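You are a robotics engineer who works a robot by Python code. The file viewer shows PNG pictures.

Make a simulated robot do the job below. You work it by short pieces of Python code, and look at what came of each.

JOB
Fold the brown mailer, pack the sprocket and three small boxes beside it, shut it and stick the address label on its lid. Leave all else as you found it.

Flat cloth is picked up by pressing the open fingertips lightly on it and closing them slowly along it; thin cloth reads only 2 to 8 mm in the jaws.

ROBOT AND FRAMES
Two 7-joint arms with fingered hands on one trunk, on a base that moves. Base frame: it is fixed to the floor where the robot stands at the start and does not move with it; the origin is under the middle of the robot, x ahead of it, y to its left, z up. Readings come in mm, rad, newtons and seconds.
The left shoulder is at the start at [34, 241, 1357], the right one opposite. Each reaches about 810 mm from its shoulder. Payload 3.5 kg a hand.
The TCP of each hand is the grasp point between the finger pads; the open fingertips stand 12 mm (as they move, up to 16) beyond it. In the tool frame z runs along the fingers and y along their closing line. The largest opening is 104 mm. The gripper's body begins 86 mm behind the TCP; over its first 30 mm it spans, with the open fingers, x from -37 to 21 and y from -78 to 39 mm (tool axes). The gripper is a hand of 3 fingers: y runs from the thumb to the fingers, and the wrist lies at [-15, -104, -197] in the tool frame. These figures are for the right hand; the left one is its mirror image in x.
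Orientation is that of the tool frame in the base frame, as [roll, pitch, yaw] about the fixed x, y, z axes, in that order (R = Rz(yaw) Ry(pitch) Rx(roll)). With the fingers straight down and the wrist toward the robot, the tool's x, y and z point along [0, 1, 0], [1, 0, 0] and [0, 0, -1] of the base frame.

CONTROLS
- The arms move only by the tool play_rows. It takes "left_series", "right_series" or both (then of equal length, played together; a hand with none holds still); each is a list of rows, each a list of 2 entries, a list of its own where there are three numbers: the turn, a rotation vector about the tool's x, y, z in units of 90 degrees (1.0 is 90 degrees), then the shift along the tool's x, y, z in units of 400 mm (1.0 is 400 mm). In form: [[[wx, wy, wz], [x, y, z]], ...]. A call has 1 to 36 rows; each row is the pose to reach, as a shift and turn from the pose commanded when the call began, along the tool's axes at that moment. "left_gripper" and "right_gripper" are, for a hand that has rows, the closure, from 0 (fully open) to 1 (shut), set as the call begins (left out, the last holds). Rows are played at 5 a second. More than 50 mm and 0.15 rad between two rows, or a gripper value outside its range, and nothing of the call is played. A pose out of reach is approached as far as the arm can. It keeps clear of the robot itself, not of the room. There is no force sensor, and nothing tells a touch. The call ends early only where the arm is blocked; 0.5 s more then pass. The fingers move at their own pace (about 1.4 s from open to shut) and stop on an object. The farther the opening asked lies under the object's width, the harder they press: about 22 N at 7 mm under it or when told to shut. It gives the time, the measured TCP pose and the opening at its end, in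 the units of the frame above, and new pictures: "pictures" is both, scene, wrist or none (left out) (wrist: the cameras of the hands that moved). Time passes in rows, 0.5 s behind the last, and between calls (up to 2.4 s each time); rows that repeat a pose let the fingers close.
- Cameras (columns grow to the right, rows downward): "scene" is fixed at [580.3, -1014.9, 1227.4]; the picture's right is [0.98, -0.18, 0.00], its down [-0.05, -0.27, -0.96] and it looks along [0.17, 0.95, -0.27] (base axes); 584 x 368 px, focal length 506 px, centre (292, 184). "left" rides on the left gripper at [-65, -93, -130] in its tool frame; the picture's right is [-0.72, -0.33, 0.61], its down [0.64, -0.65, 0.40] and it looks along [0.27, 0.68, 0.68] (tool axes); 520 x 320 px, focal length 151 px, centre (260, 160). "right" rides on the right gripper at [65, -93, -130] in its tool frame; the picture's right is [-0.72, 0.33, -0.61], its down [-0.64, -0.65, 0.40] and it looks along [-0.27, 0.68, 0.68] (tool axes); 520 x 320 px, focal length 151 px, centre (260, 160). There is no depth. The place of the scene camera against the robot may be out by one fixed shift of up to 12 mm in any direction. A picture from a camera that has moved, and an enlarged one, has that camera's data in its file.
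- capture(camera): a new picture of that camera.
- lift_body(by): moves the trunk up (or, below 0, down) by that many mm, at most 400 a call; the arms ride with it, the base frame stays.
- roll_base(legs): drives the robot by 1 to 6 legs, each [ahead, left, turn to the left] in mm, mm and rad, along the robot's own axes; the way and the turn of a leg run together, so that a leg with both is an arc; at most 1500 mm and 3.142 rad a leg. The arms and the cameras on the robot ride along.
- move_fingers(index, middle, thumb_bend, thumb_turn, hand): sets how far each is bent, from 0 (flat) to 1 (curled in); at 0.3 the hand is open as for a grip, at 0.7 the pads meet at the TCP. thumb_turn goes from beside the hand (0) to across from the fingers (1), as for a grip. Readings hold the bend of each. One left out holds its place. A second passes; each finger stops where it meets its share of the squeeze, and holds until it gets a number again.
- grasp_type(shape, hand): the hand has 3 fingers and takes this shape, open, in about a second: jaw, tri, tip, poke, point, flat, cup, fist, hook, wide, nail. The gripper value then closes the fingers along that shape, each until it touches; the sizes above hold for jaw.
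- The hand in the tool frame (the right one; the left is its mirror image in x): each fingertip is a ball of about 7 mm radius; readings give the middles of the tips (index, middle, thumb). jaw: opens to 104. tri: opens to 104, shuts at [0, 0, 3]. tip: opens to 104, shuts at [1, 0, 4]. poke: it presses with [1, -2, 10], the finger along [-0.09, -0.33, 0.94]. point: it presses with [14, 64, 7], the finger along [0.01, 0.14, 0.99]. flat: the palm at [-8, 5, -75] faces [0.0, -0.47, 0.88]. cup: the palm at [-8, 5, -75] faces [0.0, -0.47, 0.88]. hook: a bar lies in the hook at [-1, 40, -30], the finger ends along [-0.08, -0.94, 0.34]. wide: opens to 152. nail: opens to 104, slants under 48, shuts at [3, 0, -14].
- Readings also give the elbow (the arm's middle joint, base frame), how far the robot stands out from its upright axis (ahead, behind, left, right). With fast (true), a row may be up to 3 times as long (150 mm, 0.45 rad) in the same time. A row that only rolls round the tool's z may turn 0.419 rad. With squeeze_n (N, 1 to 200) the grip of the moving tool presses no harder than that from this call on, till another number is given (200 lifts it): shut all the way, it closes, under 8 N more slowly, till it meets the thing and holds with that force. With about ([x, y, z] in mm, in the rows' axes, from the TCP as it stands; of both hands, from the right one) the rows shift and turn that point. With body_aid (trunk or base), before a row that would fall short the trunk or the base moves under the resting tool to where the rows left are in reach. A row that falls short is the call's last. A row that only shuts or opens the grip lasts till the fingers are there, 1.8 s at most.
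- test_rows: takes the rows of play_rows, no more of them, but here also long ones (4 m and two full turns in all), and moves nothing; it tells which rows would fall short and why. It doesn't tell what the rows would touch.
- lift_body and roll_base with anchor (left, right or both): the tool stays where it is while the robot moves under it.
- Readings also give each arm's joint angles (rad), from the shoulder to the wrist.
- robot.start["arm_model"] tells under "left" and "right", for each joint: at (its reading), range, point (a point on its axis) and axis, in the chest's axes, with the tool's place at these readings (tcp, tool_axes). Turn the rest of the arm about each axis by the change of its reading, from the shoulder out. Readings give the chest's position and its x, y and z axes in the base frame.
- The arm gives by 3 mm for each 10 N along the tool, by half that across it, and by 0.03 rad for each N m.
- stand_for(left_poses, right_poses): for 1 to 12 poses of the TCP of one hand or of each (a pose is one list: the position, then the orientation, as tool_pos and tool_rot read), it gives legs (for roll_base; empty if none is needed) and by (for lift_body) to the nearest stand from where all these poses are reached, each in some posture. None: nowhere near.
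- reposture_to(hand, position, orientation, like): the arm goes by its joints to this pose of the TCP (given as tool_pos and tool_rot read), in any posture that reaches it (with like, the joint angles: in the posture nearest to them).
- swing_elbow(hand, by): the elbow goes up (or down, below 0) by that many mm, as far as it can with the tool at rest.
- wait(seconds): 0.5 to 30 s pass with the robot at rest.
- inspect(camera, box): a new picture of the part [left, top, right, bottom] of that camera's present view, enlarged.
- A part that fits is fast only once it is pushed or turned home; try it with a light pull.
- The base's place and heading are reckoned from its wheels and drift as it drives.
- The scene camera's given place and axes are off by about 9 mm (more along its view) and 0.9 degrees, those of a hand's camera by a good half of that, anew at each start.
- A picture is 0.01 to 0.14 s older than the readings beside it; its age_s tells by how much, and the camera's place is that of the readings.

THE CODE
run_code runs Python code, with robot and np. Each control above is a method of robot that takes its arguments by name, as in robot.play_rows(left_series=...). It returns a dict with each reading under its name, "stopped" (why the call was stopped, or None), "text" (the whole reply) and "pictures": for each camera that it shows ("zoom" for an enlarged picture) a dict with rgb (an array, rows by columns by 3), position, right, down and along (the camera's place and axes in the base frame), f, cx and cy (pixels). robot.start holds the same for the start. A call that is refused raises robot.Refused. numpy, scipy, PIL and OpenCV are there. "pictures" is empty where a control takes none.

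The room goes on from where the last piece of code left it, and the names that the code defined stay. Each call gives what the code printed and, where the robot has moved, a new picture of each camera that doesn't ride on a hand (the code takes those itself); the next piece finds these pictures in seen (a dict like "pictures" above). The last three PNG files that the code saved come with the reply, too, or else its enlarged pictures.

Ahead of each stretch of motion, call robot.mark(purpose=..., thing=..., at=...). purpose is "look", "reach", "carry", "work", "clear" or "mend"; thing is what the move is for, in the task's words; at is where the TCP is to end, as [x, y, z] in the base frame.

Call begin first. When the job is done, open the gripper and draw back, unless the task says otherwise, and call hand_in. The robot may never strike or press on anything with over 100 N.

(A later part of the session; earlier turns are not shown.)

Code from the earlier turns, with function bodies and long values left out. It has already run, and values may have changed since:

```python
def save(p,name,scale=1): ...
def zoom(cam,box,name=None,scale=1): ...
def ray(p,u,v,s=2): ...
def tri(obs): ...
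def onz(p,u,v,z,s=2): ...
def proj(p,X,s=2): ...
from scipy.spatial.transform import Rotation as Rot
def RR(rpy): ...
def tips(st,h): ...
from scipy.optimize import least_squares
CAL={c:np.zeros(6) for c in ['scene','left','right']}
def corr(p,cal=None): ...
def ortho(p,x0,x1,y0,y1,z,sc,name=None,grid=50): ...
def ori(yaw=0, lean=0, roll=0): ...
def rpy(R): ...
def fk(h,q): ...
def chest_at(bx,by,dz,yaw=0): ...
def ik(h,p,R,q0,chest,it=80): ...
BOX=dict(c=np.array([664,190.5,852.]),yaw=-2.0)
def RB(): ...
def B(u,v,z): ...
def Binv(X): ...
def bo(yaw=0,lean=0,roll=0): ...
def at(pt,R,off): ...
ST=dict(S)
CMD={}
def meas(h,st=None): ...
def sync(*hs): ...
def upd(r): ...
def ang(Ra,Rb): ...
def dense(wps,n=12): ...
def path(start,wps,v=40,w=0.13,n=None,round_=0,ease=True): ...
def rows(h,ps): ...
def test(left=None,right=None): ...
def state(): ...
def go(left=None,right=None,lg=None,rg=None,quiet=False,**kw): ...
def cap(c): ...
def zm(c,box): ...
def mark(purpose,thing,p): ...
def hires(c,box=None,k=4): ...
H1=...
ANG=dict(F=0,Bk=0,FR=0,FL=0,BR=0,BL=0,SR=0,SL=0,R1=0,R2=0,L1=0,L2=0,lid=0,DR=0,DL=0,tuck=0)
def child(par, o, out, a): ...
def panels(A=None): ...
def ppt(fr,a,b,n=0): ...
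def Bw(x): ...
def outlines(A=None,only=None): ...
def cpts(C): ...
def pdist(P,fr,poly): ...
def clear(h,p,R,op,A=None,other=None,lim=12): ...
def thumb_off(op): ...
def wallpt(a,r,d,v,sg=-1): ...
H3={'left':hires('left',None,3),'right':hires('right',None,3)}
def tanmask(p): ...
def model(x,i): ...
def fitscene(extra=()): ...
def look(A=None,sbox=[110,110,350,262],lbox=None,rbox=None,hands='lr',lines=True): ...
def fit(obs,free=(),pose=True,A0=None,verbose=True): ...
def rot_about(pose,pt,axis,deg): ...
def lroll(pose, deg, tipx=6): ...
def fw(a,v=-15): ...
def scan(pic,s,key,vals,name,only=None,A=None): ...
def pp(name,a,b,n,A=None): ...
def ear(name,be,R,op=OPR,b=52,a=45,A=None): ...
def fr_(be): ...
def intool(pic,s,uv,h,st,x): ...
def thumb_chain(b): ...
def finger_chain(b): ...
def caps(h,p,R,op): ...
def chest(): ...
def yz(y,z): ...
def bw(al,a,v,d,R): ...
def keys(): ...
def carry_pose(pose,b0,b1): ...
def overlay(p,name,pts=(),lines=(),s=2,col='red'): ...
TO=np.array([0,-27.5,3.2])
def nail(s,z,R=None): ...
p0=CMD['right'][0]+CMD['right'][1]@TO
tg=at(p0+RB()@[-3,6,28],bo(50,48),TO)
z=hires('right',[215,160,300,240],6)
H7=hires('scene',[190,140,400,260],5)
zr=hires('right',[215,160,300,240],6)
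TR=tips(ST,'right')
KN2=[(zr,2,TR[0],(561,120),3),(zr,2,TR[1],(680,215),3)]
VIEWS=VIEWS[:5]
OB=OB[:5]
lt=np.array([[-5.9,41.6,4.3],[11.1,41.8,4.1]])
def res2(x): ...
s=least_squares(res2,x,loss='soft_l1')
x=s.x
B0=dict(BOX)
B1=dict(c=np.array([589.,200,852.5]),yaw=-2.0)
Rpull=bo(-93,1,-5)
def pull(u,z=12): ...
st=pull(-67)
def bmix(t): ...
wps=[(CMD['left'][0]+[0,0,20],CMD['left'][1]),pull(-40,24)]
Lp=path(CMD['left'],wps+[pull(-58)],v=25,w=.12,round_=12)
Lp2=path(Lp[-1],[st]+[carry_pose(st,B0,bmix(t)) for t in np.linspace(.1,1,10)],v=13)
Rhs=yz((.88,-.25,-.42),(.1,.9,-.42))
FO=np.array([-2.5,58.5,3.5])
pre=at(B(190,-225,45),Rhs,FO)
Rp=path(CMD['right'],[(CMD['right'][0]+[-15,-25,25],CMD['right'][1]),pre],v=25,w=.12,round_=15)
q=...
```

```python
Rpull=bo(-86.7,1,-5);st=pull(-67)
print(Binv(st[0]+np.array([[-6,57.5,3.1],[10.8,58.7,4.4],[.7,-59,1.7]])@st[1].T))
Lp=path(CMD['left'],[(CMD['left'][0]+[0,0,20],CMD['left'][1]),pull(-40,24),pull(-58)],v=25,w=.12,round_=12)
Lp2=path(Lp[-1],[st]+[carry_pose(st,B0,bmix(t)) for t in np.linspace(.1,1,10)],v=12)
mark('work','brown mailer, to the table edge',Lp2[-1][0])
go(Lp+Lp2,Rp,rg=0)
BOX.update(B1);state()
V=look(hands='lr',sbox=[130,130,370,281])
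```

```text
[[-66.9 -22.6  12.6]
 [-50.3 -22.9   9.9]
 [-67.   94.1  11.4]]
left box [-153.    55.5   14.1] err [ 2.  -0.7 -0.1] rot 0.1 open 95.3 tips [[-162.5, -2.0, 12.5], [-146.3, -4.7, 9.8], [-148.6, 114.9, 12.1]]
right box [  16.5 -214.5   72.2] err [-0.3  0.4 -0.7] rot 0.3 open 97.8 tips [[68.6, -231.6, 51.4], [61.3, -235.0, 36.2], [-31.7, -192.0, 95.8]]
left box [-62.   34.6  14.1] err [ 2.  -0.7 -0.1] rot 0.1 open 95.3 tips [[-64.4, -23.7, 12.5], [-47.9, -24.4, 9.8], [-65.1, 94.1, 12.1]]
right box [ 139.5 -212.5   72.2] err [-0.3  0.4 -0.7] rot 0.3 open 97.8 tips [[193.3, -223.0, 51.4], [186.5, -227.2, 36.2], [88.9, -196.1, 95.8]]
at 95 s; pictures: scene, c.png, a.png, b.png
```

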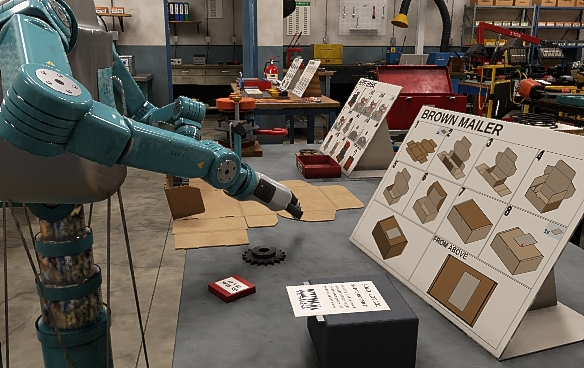

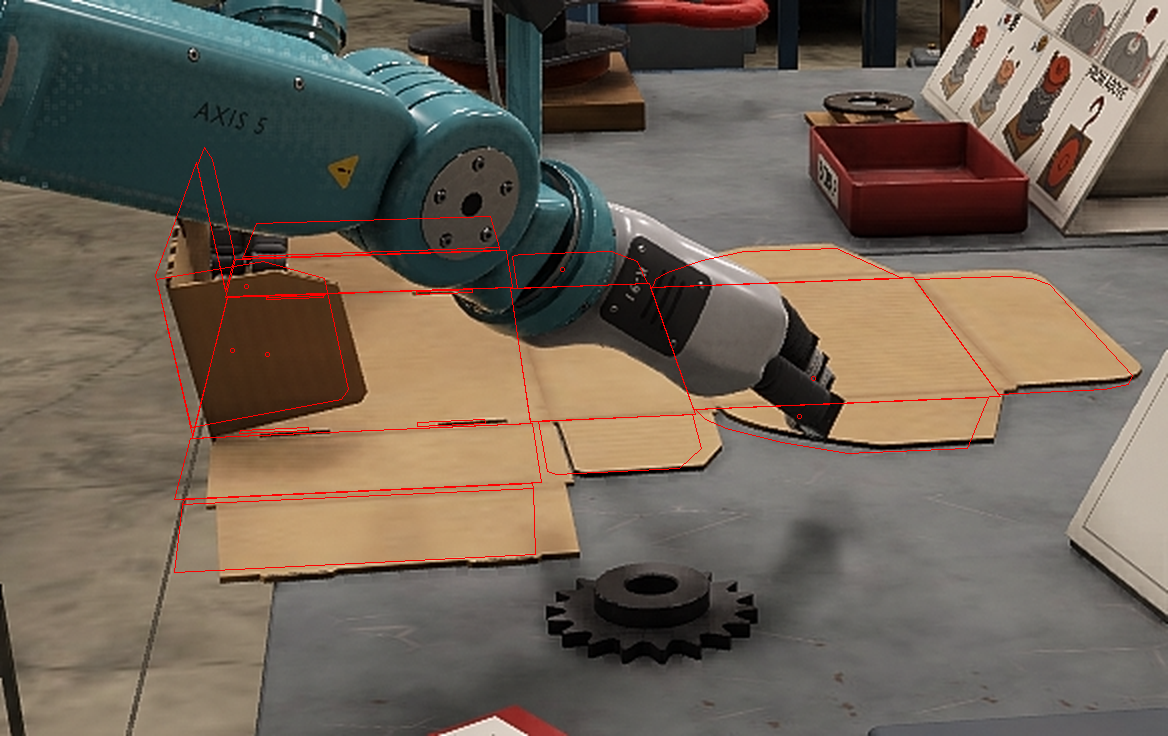

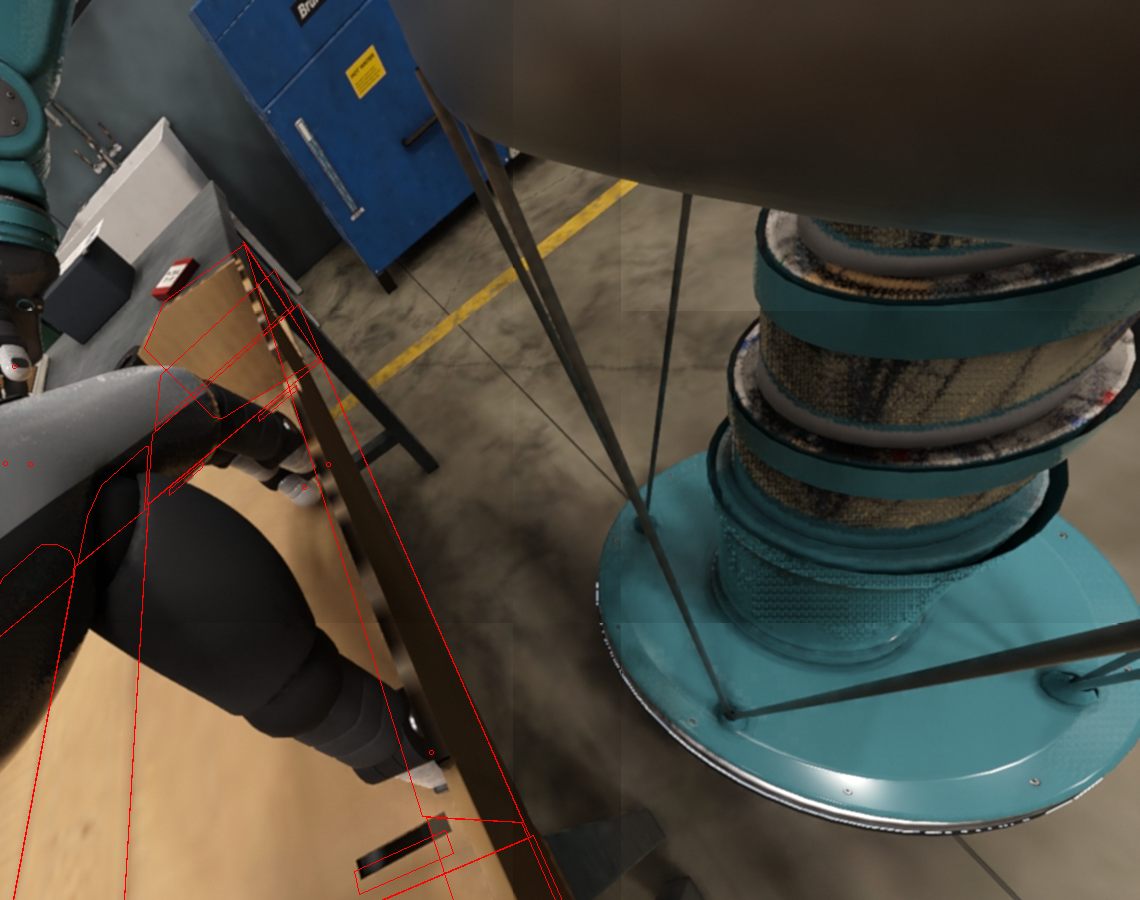

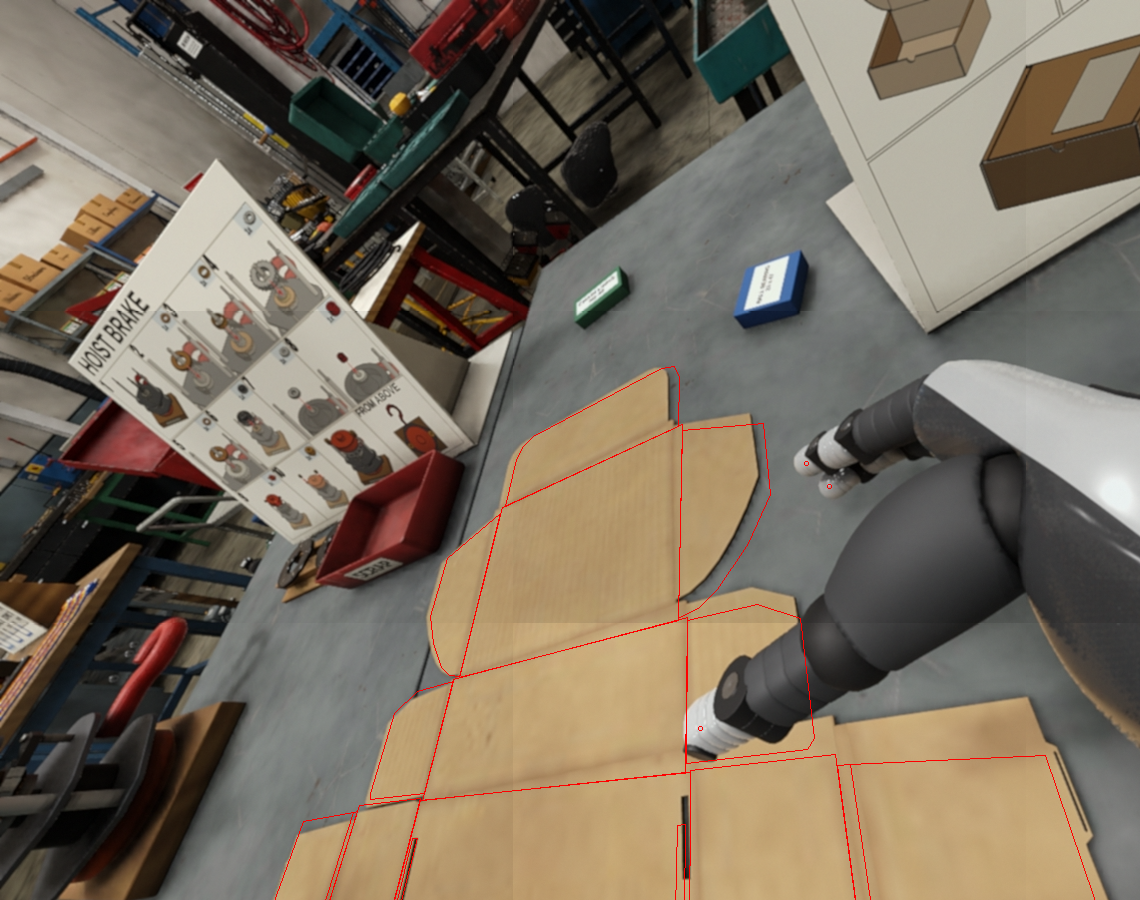

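```python
s_=V['s'];r_=V['r']
fit([(s_,2,'R2',76,-71,0,(221,577)),(s_,2,'R2',76,71,0,(579,551)),(s_,2,'base',-25.4,-111.5,0,(330,431)),(s_,2,'base',56.6,-111.5,0,(507,421)),(s_,2,'base',25.4,-111.5,0,(432,425)),
(r_,1,'R2',76,71,0,(1028,698)),(r_,1,'base',56.6,-111.5,0,(685,797)),(r_,1,'base',25.4,-111.5,0,(686,879)),(r_,1,'L2',76,-71,0,(298,835)),(r_,1,'DR',70,117,0,(750,414))])
print(ST['left_bend'],ST['left_fingertips'],ST['right_bend'],ST['right_fingertips']);state()
def edge_u(v): 
    p=B(0,v,0);return 556.4+(p[1]-200)*.035-p[0]
print([edge_u(v) for v in(-250,0,70,190,250)])
overlay(corr(s_),'c.png',[],outlines())
```

```text
box [593.5 195.8 852.5] 0.82 {} res [-0.3  0.   0.6  0.5 -0.2  0.5  0.4  0.2  4.1  0.2 -0.1  0.8 -0.9  0.7 -0.5  1.   1.   0.6  0.5  0.1]
[0.31, 0.3, 0.35, 0.97] [[-5.6, 58.0, 3.1], [11.0, 59.6, 4.4], [0.6, -59.6, 0.9]] [0.31, 0.3, 0.34, 0.98] [[5.6, 58.3, 2.6], [-11.4, 59.8, 4.4], [0.1, -58.2, 1.8]]
left box [-64.7  41.9  14.1] err [ 2.  -0.7 -0.1] rot 0.1 open 95.3 tips [[-69.9, -16.2, 12.5], [-53.5, -17.7, 9.8], [-64.8, 101.4, 12.1]]
right box [ 124.5 -214.8   72.2] err [-0.3  0.4 -0.7] rot 0.3 open 97.8 tips [[177.7, -227.9, 51.4], [170.7, -231.8, 36.2], [74.7, -195.9, 95.8]]
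[np.float64(-49.51428491305842), np.float64(-37.20617057347556), np.float64(-33.759898558392365), np.float64(-27.85200367539244), np.float64(-24.898056233892703)]
at 95 s; pictures: c.png
```

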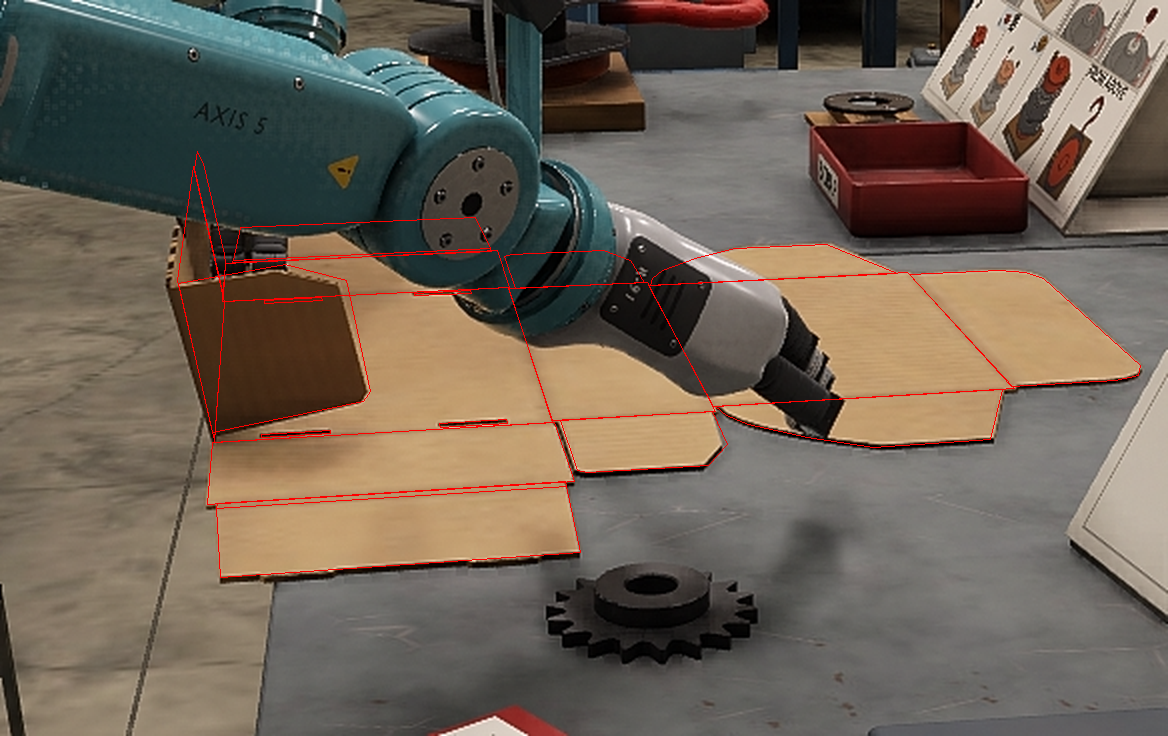

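```python
IX=np.array([-5.6,58,3.1])
def lhold(u,v,z,roll,yaw=-89,lean=2): return at(B(u,v,z),bo(yaw,lean,roll),IX)
w1=lhold(-60,70,13,6,-90.5,1);w2=lhold(-60,70,7,10,-90.5,1);w3=lhold(-60,70,-4,29,-90.5,2)
for w in(w1,w3): print(Binv(w[0]+np.array(ST['left_fingertips'])@w[1].T))
Lp=path(CMD['left'],[w1,w2,w3],v=25,w=.06,round_=3);test(Lp)
mark('work','brown mailer, lever its back up',w3[0])
go(Lp)
V=look(hands='r',sbox=[130,130,370,281])
```

```text
[[-60.   70.   13. ]
 [-43.4  68.2  13.5]
 [-52.8 187.6  13.8]]
[[-60.   70.   -4. ]
 [-44.9  68.2   3. ]
 [-52.6 187.5  -2.7]]
every row is in reach
left fingertips at the last pose, as now bent (base frame): [[533.0, 264.0, 848.0], [548.0, 263.0, 855.0], [538.0, 381.0, 849.0]]
left box [-54.6 127.4   0.9] err [ 0.5 -0.6  1.2] rot 0.5 open 93.6 tips [[-59.1, 69.3, -2.5], [-44.0, 67.7, 4.5], [-53.3, 185.3, -1.9]]
right box [ 124.2 -214.7   72.3] err [-0.6  0.5 -0.6] rot 0.3 open 97.8 tips [[177.5, -227.8, 51.7], [170.6, -231.7, 36.5], [74.3, -195.8, 95.7]]
at 103 s; pictures: scene, c.png, b.png
```

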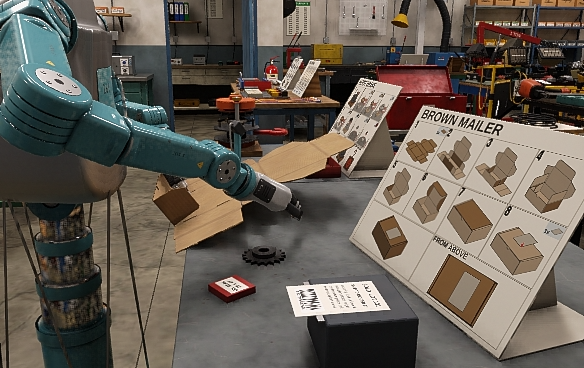

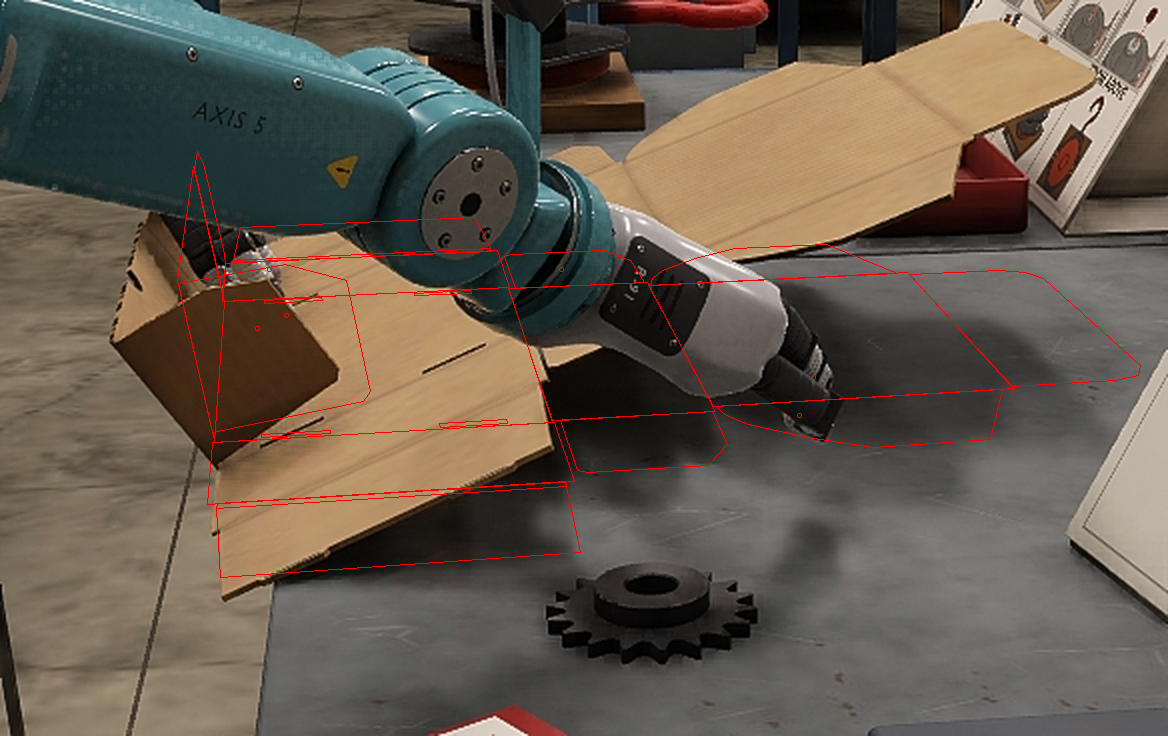

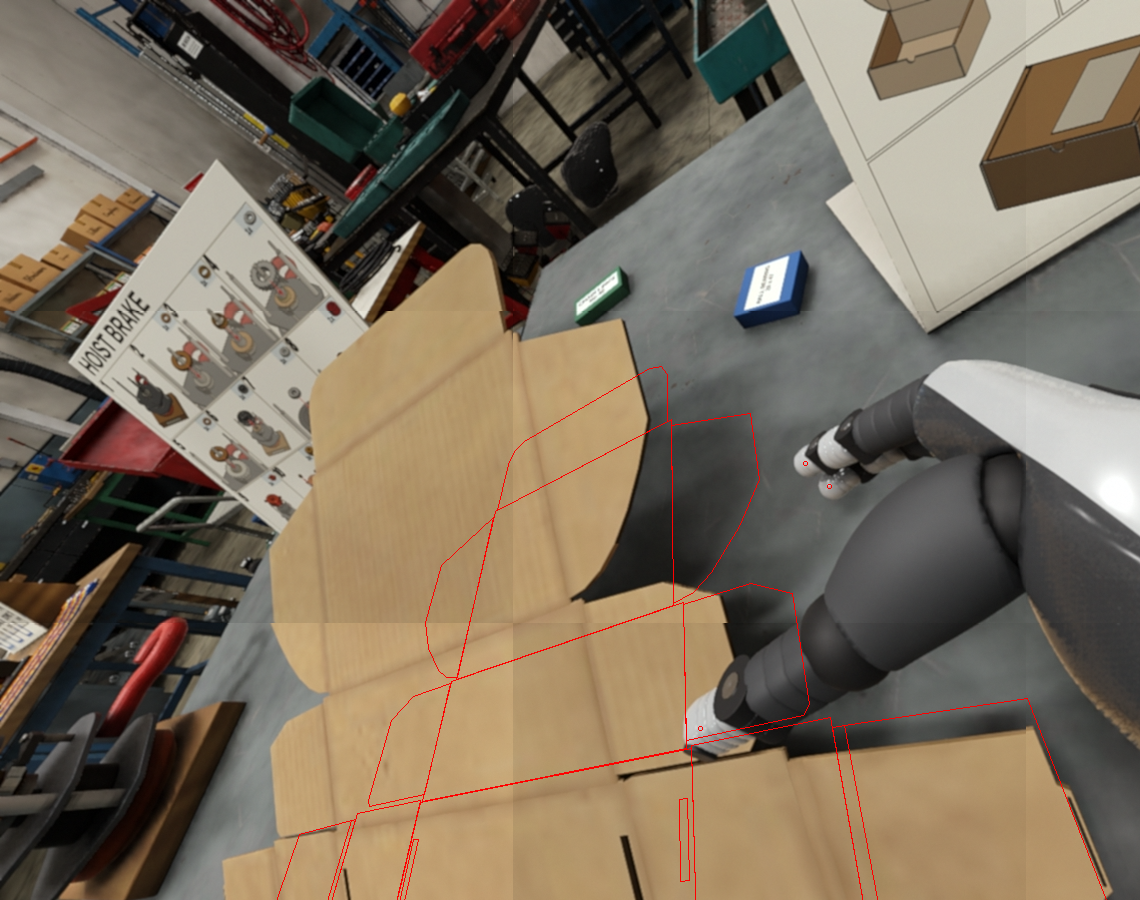

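```python
ANG['tilt']=0
_pan=panels
def panels(A=None):
    P=_pan(A);t={**ANG,**(A or{})}.get('tilt',0)
    if t:
        o=np.array([edge_u(0),0,-3.]);ax=np.array([edge_u(100)-edge_u(0),100,0]);ax/=np.linalg.norm(ax)
        Q=Rot.from_rotvec(-ax*np.radians(t)).as_matrix()
        P={k:((o+Q@(f[0]-o),Q@f[1],Q@f[2],Q@f[3]),poly) for k,(f,poly) in P.items()}
    return P
s_=V['s'];r_=V['r']
a=fit([(s_,2,'R2',76,-71,0,(224,597)),(s_,2,'R2',76,71,0,(553,447)),(s_,2,'base',-25.4,-111.5,0,(323,418)),(s_,2,'base',56.6,-111.5,0,(486,344)),(s_,2,'base',25.4,-111.5,0,(423,373)),
(r_,1,'R2',76,71,0,(1033,728)),(r_,1,'base',56.6,-111.5,0,(625,837)),(r_,1,'DR',70,117,0,(621,320)),(s_,2,'DR',70,117,0,(950,194)),(s_,2,'lid',149,-107,0,(968,139)),(r_,1,'Bk',77.5,-114,0,(584,601)),(s_,2,'F',77.5,-116,0,(112,345))],['tilt','Bk','lid','F'],A0=dict(tilt=19))
overlay(corr(s_),'c.png',[],outlines(a));AT=a
```

```text
box [597.3 198.2 852.5] -0.37 {'tilt': 22.5, 'Bk': -2.2, 'lid': 1.7, 'F': 15.9} res [-2.4 -1.2 -2.1 -0.3  1.7 -1.1  1.8 -0.5  2.3 -1.1 -0.8  3.9 -1.5 -3.9  3.1 -1.2 -1.2  0.   2.9 -2.5 -0.5 -1.4 -8.2  1.6]
at 103 s; pictures: c.png
```

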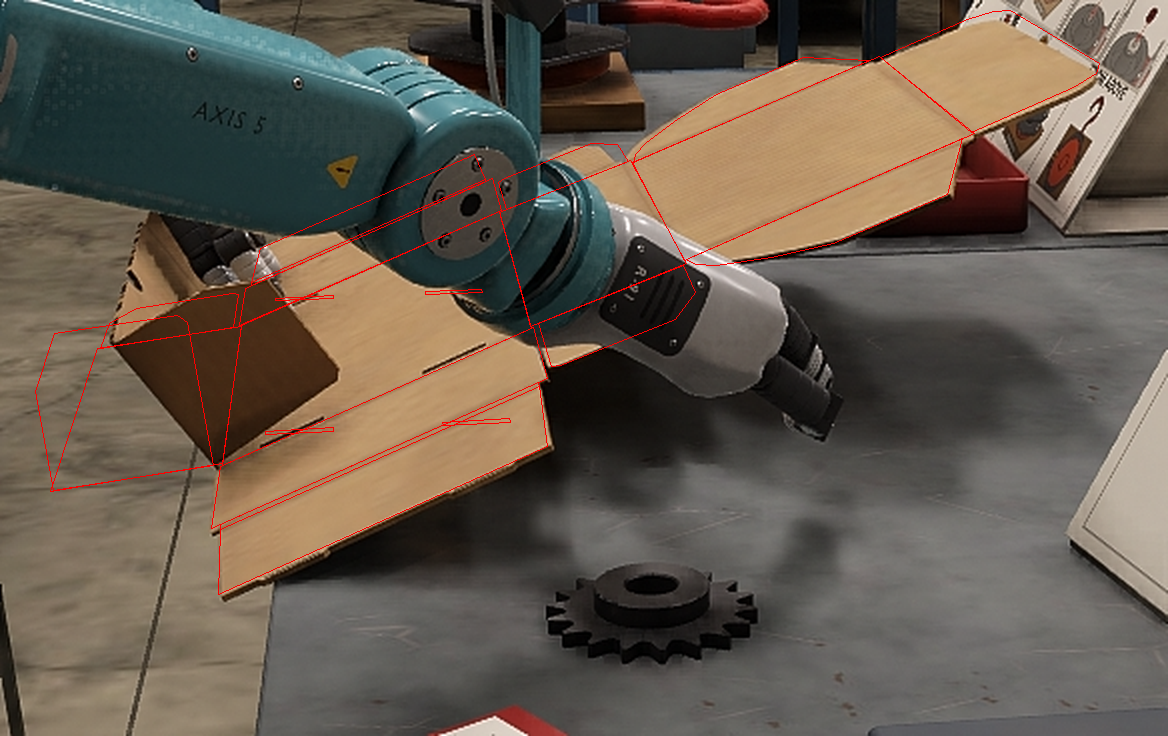

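```python
BOX.update(c=np.array([595,197,852.5]),yaw=0.2);ANG['F']=77
def caps2(h,p,R,op):
    C=caps(h,p,R,op);out=[];i=0
    for n,a,b,r_ in C:
        if n=='f': n='f%d'%(i%3);i+=1
        out.append((n,a,b,r_))
    return out
def clear2(h,p,R,op,A,skip=('f2',)):
    N,P,Rr=cpts(caps2(h,p,R,op));N=np.array(N);Pb=Binv(P);PP=panels(A);tip=np.isin(N,skip)
    D={k:pdist(Pb,fr,poly)-Rr for k,(fr,poly) in PP.items()}
    D['table']=np.hypot(np.maximum(Pb[:,2]+3,0),np.maximum(556.4+(P[:,1]-200)*.035-P[:,0],0))-Rr
    t=min((d[tip].min(),k) for k,d in D.items());o=min((d[~tip].min(),k,N[~tip][d[~tip].argmin()]) for k,d in D.items())
    return (round(t[0],1),t[1]),(round(o[0],1),o[1],str(o[2]))
def hs(el,sl,zy):
    z=np.array([np.sin(np.radians(zy))*np.cos(np.radians(sl)),np.cos(np.radians(zy))*np.cos(np.radians(sl)),-np.sin(np.radians(sl))])
    y=np.array([np.cos(np.radians(el)),0,np.sin(np.radians(el))]);y-=z*(y@z);return yz(y,z)
def sweep(al,a,v,R,A=None):
    fr=panels({'Bk':al,**(A or{})})['Bk'][0];n=RB()@fr[3]
    T=np.array([[6,58,3],[-11.5,59,3.5]]);j=(T@R.T@n).argmax()
    return at(Bw(ppt(fr,a,v,-3-6.7)),R,T[j])
for al,tl in[(-1,22),(25,0),(45,0),(70,0),(95,0),(115,0),(132,0)]:
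    out=[]
    for el in[-60,-45,-30,-15]:
      for sl in[10,22,35]:
        for zy in[-15,0,15]:
          for a in[95,108]:
            for v in[-115,-128]:
                R=hs(el,sl,zy);p=sweep(al,a,v,R,dict(tilt=tl));t,o=clear2('right',*p,104,dict(Bk=al,tilt=tl));out.append((o[0],el,sl,zy,a,v,o[1:],t))
    out.sort(reverse=True);print(al);[print('   ',o) for o in out[:4]]
```

```text
-1
    (np.float64(1.0), -60, 10, 0, 95, -128, ('DR', 'f1'), (np.float64(0.5), 'DR'))
    (np.float64(0.8), -60, 10, -15, 95, -128, ('DR', 'f1'), (np.float64(0.4), 'DR'))
    (np.float64(-0.4), -45, 10, 0, 95, -128, ('DR', 'f1'), (np.float64(0.4), 'DR'))
    (np.float64(-0.6), -45, 10, -15, 95, -128, ('DR', 'f1'), (np.float64(0.4), 'DR'))
25
    (np.float64(1.3), -60, 10, -15, 95, -128, ('DR', 'f1'), (np.float64(0.4), 'DR'))
    (np.float64(0.5), -60, 10, 0, 95, -128, ('BR', 'f1'), (np.float64(0.5), 'DR'))
    (np.float64(-0.0), -45, 10, -15, 95, -128, ('DR', 'f1'), (np.float64(0.4), 'DR'))
    (np.float64(-0.4), -45, 10, 0, 95, -128, ('DR', 'f1'), (np.float64(0.5), 'DR'))
45
    (np.float64(4.4), -45, 10, -15, 95, -128, ('DR', 'f0'), (np.float64(0.3), 'DR'))
    (np.float64(3.8), -30, 10, -15, 95, -128, ('DR', 'f0'), (np.float64(0.3), 'DR'))
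    (np.float64(2.7), -15, 10, -15, 95, -128, ('DR', 'f1'), (np.float64(0.2), 'DR'))
    (np.float64(0.7), -45, 10, 0, 95, -128, ('BR', 'f1'), (np.float64(0.5), 'DR'))
70
    (np.float64(7.0), -15, 10, -15, 95, -128, ('DR', 'f1'), (np.float64(0.2), 'DR'))
    (np.float64(5.5), -45, 10, -15, 108, -128, ('DR', 'f1'), (np.float64(-0.5), 'DR'))
    (np.float64(5.5), -45, 10, -15, 95, -128, ('DR', 'f1'), (np.float64(-0.5), 'DR'))
    (np.float64(4.8), -15, 10, -15, 108, -128, ('DR', 'f0'), (np.float64(0.2), 'DR'))
95
    (np.float64(7.0), -15, 22, -15, 95, -128, ('DR', 'f1'), (np.float64(-0.6), 'DR'))
    (np.float64(6.9), -15, 10, -15, 108, -128, ('DR', 'f1'), (np.float64(-0.6), 'DR'))
    (np.float64(6.9), -15, 10, -15, 95, -128, ('DR', 'f1'), (np.float64(-0.6), 'DR'))
    (np.float64(6.6), -15, 10, -15, 95, -115, ('DR', 'f0'), (np.float64(-0.6), 'DR'))
115
    (np.float64(8.2), -15, 35, -15, 108, -128, ('DR', 'f1'), (np.float64(-0.6), 'DR'))
    (np.float64(8.2), -15, 35, -15, 95, -128, ('DR', 'f1'), (np.float64(-0.6), 'DR'))
    (np.float64(7.4), -30, 35, -15, 108, -128, ('DR', 'f1'), (np.float64(-0.5), 'DR'))
    (np.float64(7.2), -15, 22, -15, 108, -115, ('DR', 'f1'), (np.float64(-0.5), 'DR'))
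132
    (np.float64(7.3), -15, 35, -15, 108, -128, ('DR', 't0'), (np.float64(-0.5), 'DR'))
    (np.float64(6.6), -15, 35, 0, 108, -128, ('DR', 'f1'), (np.float64(-0.4), 'DR'))
    (np.float64(6.5), -15, 22, -15, 108, -128, ('DR', 'f1'), (np.float64(-0.4), 'DR'))
    (np.float64(5.2), -15, 10, -15, 95, -128, ('DR', 'f1'), (np.float64(-0.3), 'DR'))
at 103 s; pictures: none, as the robot has not moved
```

```python
KF=np.array([[25,-50,10,-10,97,-126],[45,-38,12,-13,97,-126],[70,-25,16,-13,98,-124],[95,-18,22,-12,99,-121],[115,-15,28,-10,99,-120],[145,-15,33,-8,99,-120]],float)
def bsw(al):
    k=[np.interp(al,KF[:,0],KF[:,i]) for i in range(1,6)];return sweep(al,k[3],k[4],hs(*k[:3]))
HOLD=lhold(-6,72,7,33,-88,2)
for al in[125,135,142]: print(al,clear('left',*HOLD,104,dict(Bk=al),lim=20))
s0=bsw(27);outp=(s0[0]-s0[1][:,2]*75,s0[1])
Rp=path(CMD['right'],[outp,s0],v=22,w=.1,round_=15)
print([clear2('right',*p,104,dict(Bk=-1,tilt=22)) for p in Rp])
q=ST['right_joint angles']
for al in[27,45,70,95,115,135]:
    p=bsw(al);q,e,a,P=ik('right',*p,q,chest());print(al,round(e),q.round(1),P[5].round(),P[3].round(),clear2('right',*p,104,dict(Bk=al)))
test(None,Rp+path(s0,[bsw(a) for a in range(30,136,5)],v=14))
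```

```text
125 {'base': ('f', -1), 'F': ('palm', 14), 'FL': ('palm', 14), 'DL': ('wrist', 8), 'SL': ('t2', 0), 'L1': ('t2', 3), 'L2': ('t2', 8), 'table': ('f', 2)}
135 {'base': ('f', -1), 'F': ('palm', 14), 'FL': ('palm', 14), 'lid': ('palm', 2), 'DL': ('wrist', -22), 'SL': ('t2', 0), 'L1': ('t2', 3), 'L2': ('t2', 8), 'table': ('f', 2)}
142 {'base': ('f', -1), 'F': ('palm', 14), 'FL': ('palm', 14), 'Bk': ('f', 14), 'lid': ('palm', -13), 'DL': ('wrist', -22), 'SL': ('t2', 0), 'L1': ('t2', 3), 'L2': ('t2', 8), 'table': ('f', 2)}
[((np.float64(32.9), 'table'), (np.float64(33.4), 'table', 'f1')), ((np.float64(32.1), 'table'), (np.float64(31.6), 'table', 'f1')), ((np.float64(31.8), 'table'), (np.float64(30.2), 'table', 'f1')), ((np.float64(30.8), 'table'), (np.float64(29.1), 'table', 'f1')), ((np.float64(30.1), 'table'), (np.float64(28.4), 'table', 'f1')), ((np.float64(26.5), 'table'), (np.float64(24.8), 'table', 'f1')), ((np.float64(22.7), 'table'), (np.float64(21.0), 'table', 'f1')), ((np.float64(18.8), 'table'), (np.float64(17.1), 'table', 'f1')), ((np.float64(16.8), 'table'), (np.float64(15.1), 'table', 'f1'))]
27 0 [ 0.5  0.8 -0.7  1.6  1.6 -0.9  1.2] [ 676. -125. 1032.] [ 424. -243. 1060.] ((np.float64(0.4), 'DR'), (np.float64(-0.7), 'DR', 'f1'))
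45 0 [ 0.3  0.8 -0.5  1.8  1.6 -0.9  1. ] [ 654. -133. 1042.] [ 396. -242. 1046.] ((np.float64(0.4), 'DR'), (np.float64(0.5), 'DR', 'f0'))
70 0 [ 0.2  0.8 -0.4  2.   1.5 -0.8  1. ] [ 612. -128. 1066.] [ 364. -258. 1052.] ((np.float64(-0.6), 'DR'), (np.float64(-7.4), 'DR', 'f0'))
95 0 [ 0.1  1.1 -0.5  2.2  1.4 -0.6  1.1] [ 558. -118. 1079.] [ 346. -299. 1101.] ((np.float64(-0.5), 'DR'), (np.float64(1.6), 'DR', 'palm'))
115 0 [ 0.   1.2 -0.5  2.4  1.  -0.5  1.4] [ 513. -103. 1082.] [ 332. -313. 1123.] ((np.float64(-0.5), 'DR'), (np.float64(5.8), 'DR', 'palm'))
135 0 [-0.1  1.2 -0.5  2.4  0.7 -0.5  1.5] [ 477.  -93. 1072.] [ 310. -313. 1121.] ((np.float64(-0.5), 'DR'), (np.float64(-2.1), 'DR', 't0'))
every row is in reach
right fingertips at the last pose, as now bent (base frame): [[613.0, 85.0, 943.0], [610.0, 77.0, 928.0], [499.0, 82.0, 968.0]]
at 105 s; pictures: scene
```

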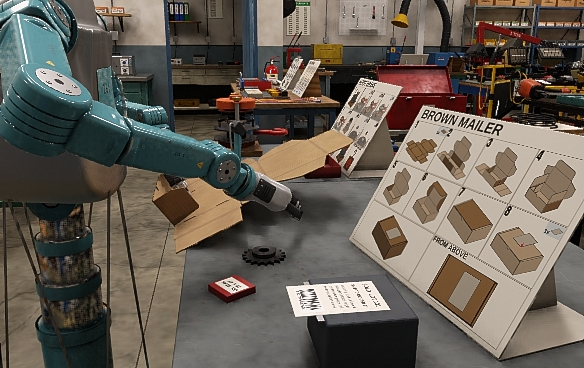

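```python
KF=np.array([[25,-50,10,-10,97,-126],[45,-36,10,-14,96,-127],[70,-18,11,-15,96,-127],[95,-14,20,-13,98,-123],[115,-12,28,-10,99,-121],[145,-8,33,-8,99,-121]],float)
print([clear2('right',*bsw(al),104,dict(Bk=al))[1] for al in(35,55,70,85,100,120,135)])
s0=bsw(30);outp=(s0[0]-s0[1][:,2]*75,s0[1])
mark('reach','brown mailer back wall',s0[0])
go(None,path(CMD['right'],[outp,s0],v=22,w=.1,round_=15))
HOLD=lhold(-8,72,7,37,-88,2.5);print(Binv(HOLD[0]+np.array(ST['left_fingertips'])@HOLD[1].T),clear('left',*HOLD,104,dict(Bk=133),lim=20))
Lp=path(CMD['left'],[lhold(-58,70,10,29,-90,2),lhold(-45,71,22,31,-89,2),lhold(-8,72,26,37,-88,2.5)],v=12,w=.06,round_=6)
Lp+=path(Lp[-1],[(HOLD[0]+[0,0,-8],HOLD[1])],v=7)
mark('work','brown mailer, hold its base',HOLD[0])
go(Lp)
V=look(dict(Bk=30),hands='r',sbox=[130,130,370,281])
```

```text
[(np.float64(1.2), 'DR', 'f1'), (np.float64(4.8), 'DR', 'f0'), (np.float64(7.0), 'DR', 'f1'), (np.float64(-0.1), 'DR', 'f0'), (np.float64(4.8), 'DR', 'palm'), (np.float64(7.2), 'DR', 'f1'), (np.float64(0.7), 'DR', 't0')]
left box [-57.5 125.9   0.3] err [ 0.6 -0.3  0.6] rot 0.3 open 91.8 tips [[-61.4, 67.8, -3.3], [-46.3, 66.3, 3.7], [-56.4, 181.8, -2.8]]
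right box [ 121.7 -132.3   77.9] err [-0.4 -1.5 -0.7] rot 0.4 open 97.8 tips [[165.4, -128.2, 39.0], [154.2, -130.7, 26.3], [81.3, -130.7, 119.8]]
[[ -8.   72.    7. ]
 [  6.   70.8  16. ]
 [ -5.7 186.1   7.6]] {'base': ('f', -1), 'F': ('palm', 7), 'FL': ('palm', 5), 'lid': ('palm', 14), 'DL': ('wrist', -6), 'SL': ('t2', -1), 'L1': ('t2', 3), 'L2': ('t2', 8), 'table': ('f', 2)}
left box [ -6.5 129.    9.8] err [-0.6 -1.2  7. ] rot 0.9 open 94.5 tips [[-8.4, 69.9, 8.4], [4.8, 70.3, 17.0], [-4.2, 189.9, 8.7]]
right box [ 121.4 -132.3   77.5] err [-0.7 -1.5 -1.1] rot 0.3 open 97.9 tips [[165.0, -128.2, 38.5], [154.5, -130.9, 25.1], [81.1, -130.8, 119.5]]
at 111 s; pictures: scene, c.png, b.png
```

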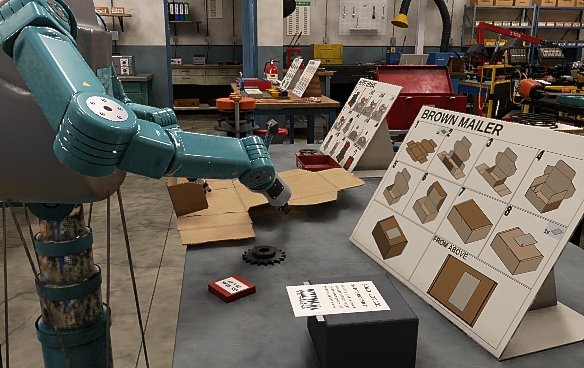

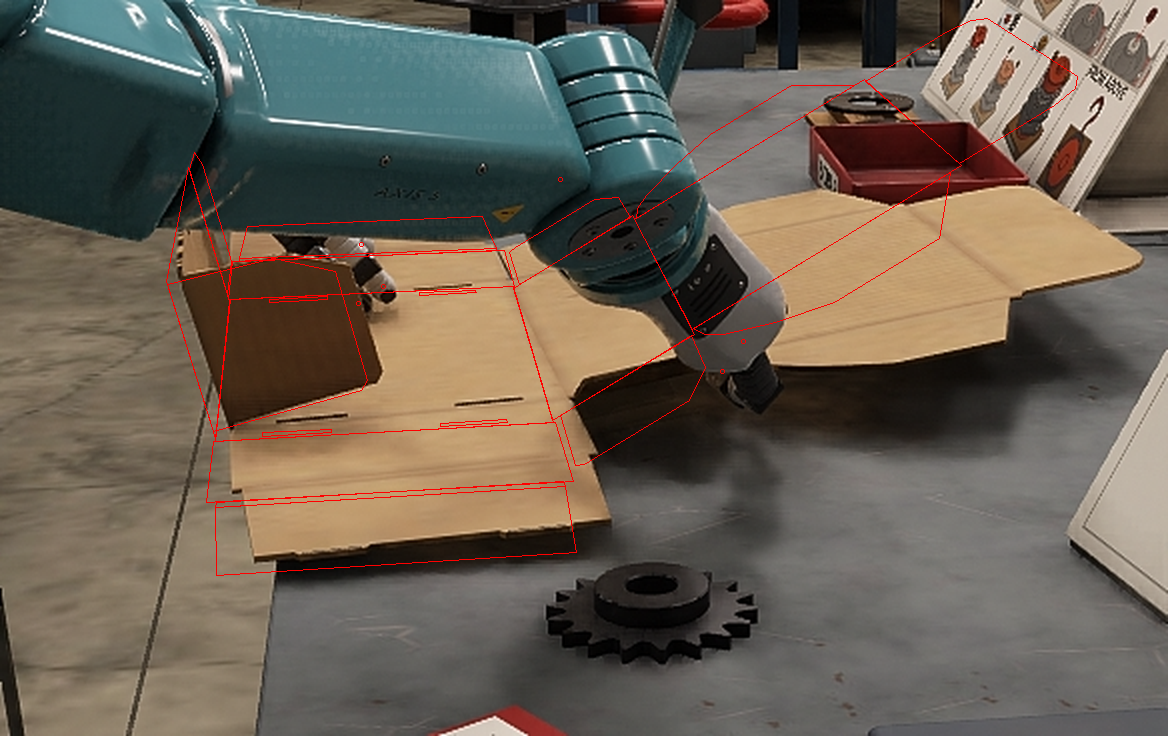

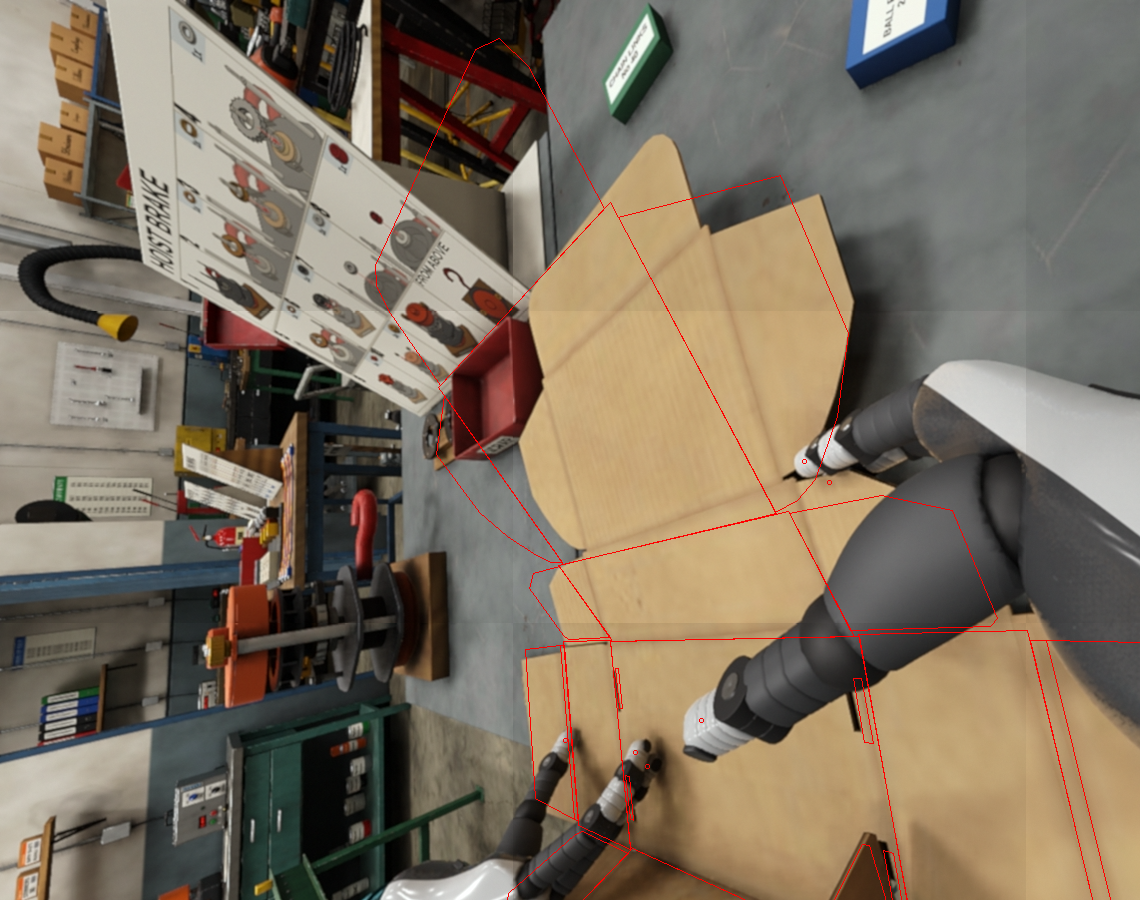

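```python
ANG['roll']=0
_pan2=panels
def panels(A=None):
    P=_pan2(A);t={**ANG,**(A or{})}.get('roll',0)
    if t:
        o=np.array([0,117*np.sign(t),-3.]);Q=Rot.from_rotvec(np.array([-1.,0,0])*np.radians(t)).as_matrix()
        P={k:((o+Q@(f[0]-o),Q@f[1],Q@f[2],Q@f[3]),poly) for k,(f,poly) in P.items()}
    return P
s_=V['s'];r_=V['r']
a=fit([(s_,2,'R2',76,-71,0,(255,557)),(s_,2,'R2',76,71,0,(611,519)),(s_,2,'base',-25.4,-111.5,0,(347,415)),(s_,2,'base',-56.6,-111.5,0,(277,421)),(s_,2,'base',56.6,-111.5,0,(523,399)),(s_,2,'base',25.4,-111.5,0,(456,404)),
(s_,2,'base',56.6,111.5,0,(471,285)),(s_,2,'base',25.4,111.5,0,(414,289)),
(r_,1,'DR',70,117,0,(820,195)),(s_,2,'DR',70,117,0,(1006,341)),(s_,2,'lid',149,-107,0,(1019,296)),(r_,1,'lid',149,-107,0,(708,229)),(r_,1,'lid',0,107,0,(584,551)),(r_,1,'lid',0,-107,0,(786,479)),(r_,1,'base',25.4,-111.5,0,(858,730)),(r_,1,'L2',76,-71,0,(522,660)),(s_,2,'FR',73,-62,0,(350,265)),(s_,2,'FR',71,-5,0,(381,378))],['tilt','roll','Bk','lid','F','SR','DR'],A0=dict(tilt=1,roll=2,Bk=12))
overlay(corr(s_),'c.png',[],outlines(a));overlay(corr(r_),'b.png',[],outlines(a),s=1);AT=a;state()
```

```text
box [598.  196.9 852.5] 2.73 {'tilt': 2.9, 'roll': 1.1, 'Bk': 4.8, 'lid': 0.6, 'F': 79.2, 'SR': -0.3, 'DR': 3.4} res [ 0.2  1.4  0.4 -1.5 -0.   1.9  0.6  2.8  0.4 -0.2  0.6  1.1  0.8 -1.4  1.  -0.3 -0.1  0.1 -1.9  0.3  0.7  1.2 -1.  -1.1  1.7  1.3 -2.   2.6 -1.2
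  1.2  2.3 -0.8  0.4 -1.3  0.2  0.4]
left box [ -3.9 129.5   9.8] err [-0.6 -1.2  7. ] rot 0.9 open 94.5 tips [[-8.3, 70.5, 8.4], [4.9, 70.3, 17.0], [1.2, 190.2, 8.7]]
right box [ 112.5 -137.3   77.5] err [-0.7 -1.5 -1.1] rot 0.3 open 97.9 tips [[156.2, -135.1, 38.5], [145.6, -137.3, 25.1], [72.3, -133.9, 119.5]]
at 111 s; pictures: c.png, b.png
```

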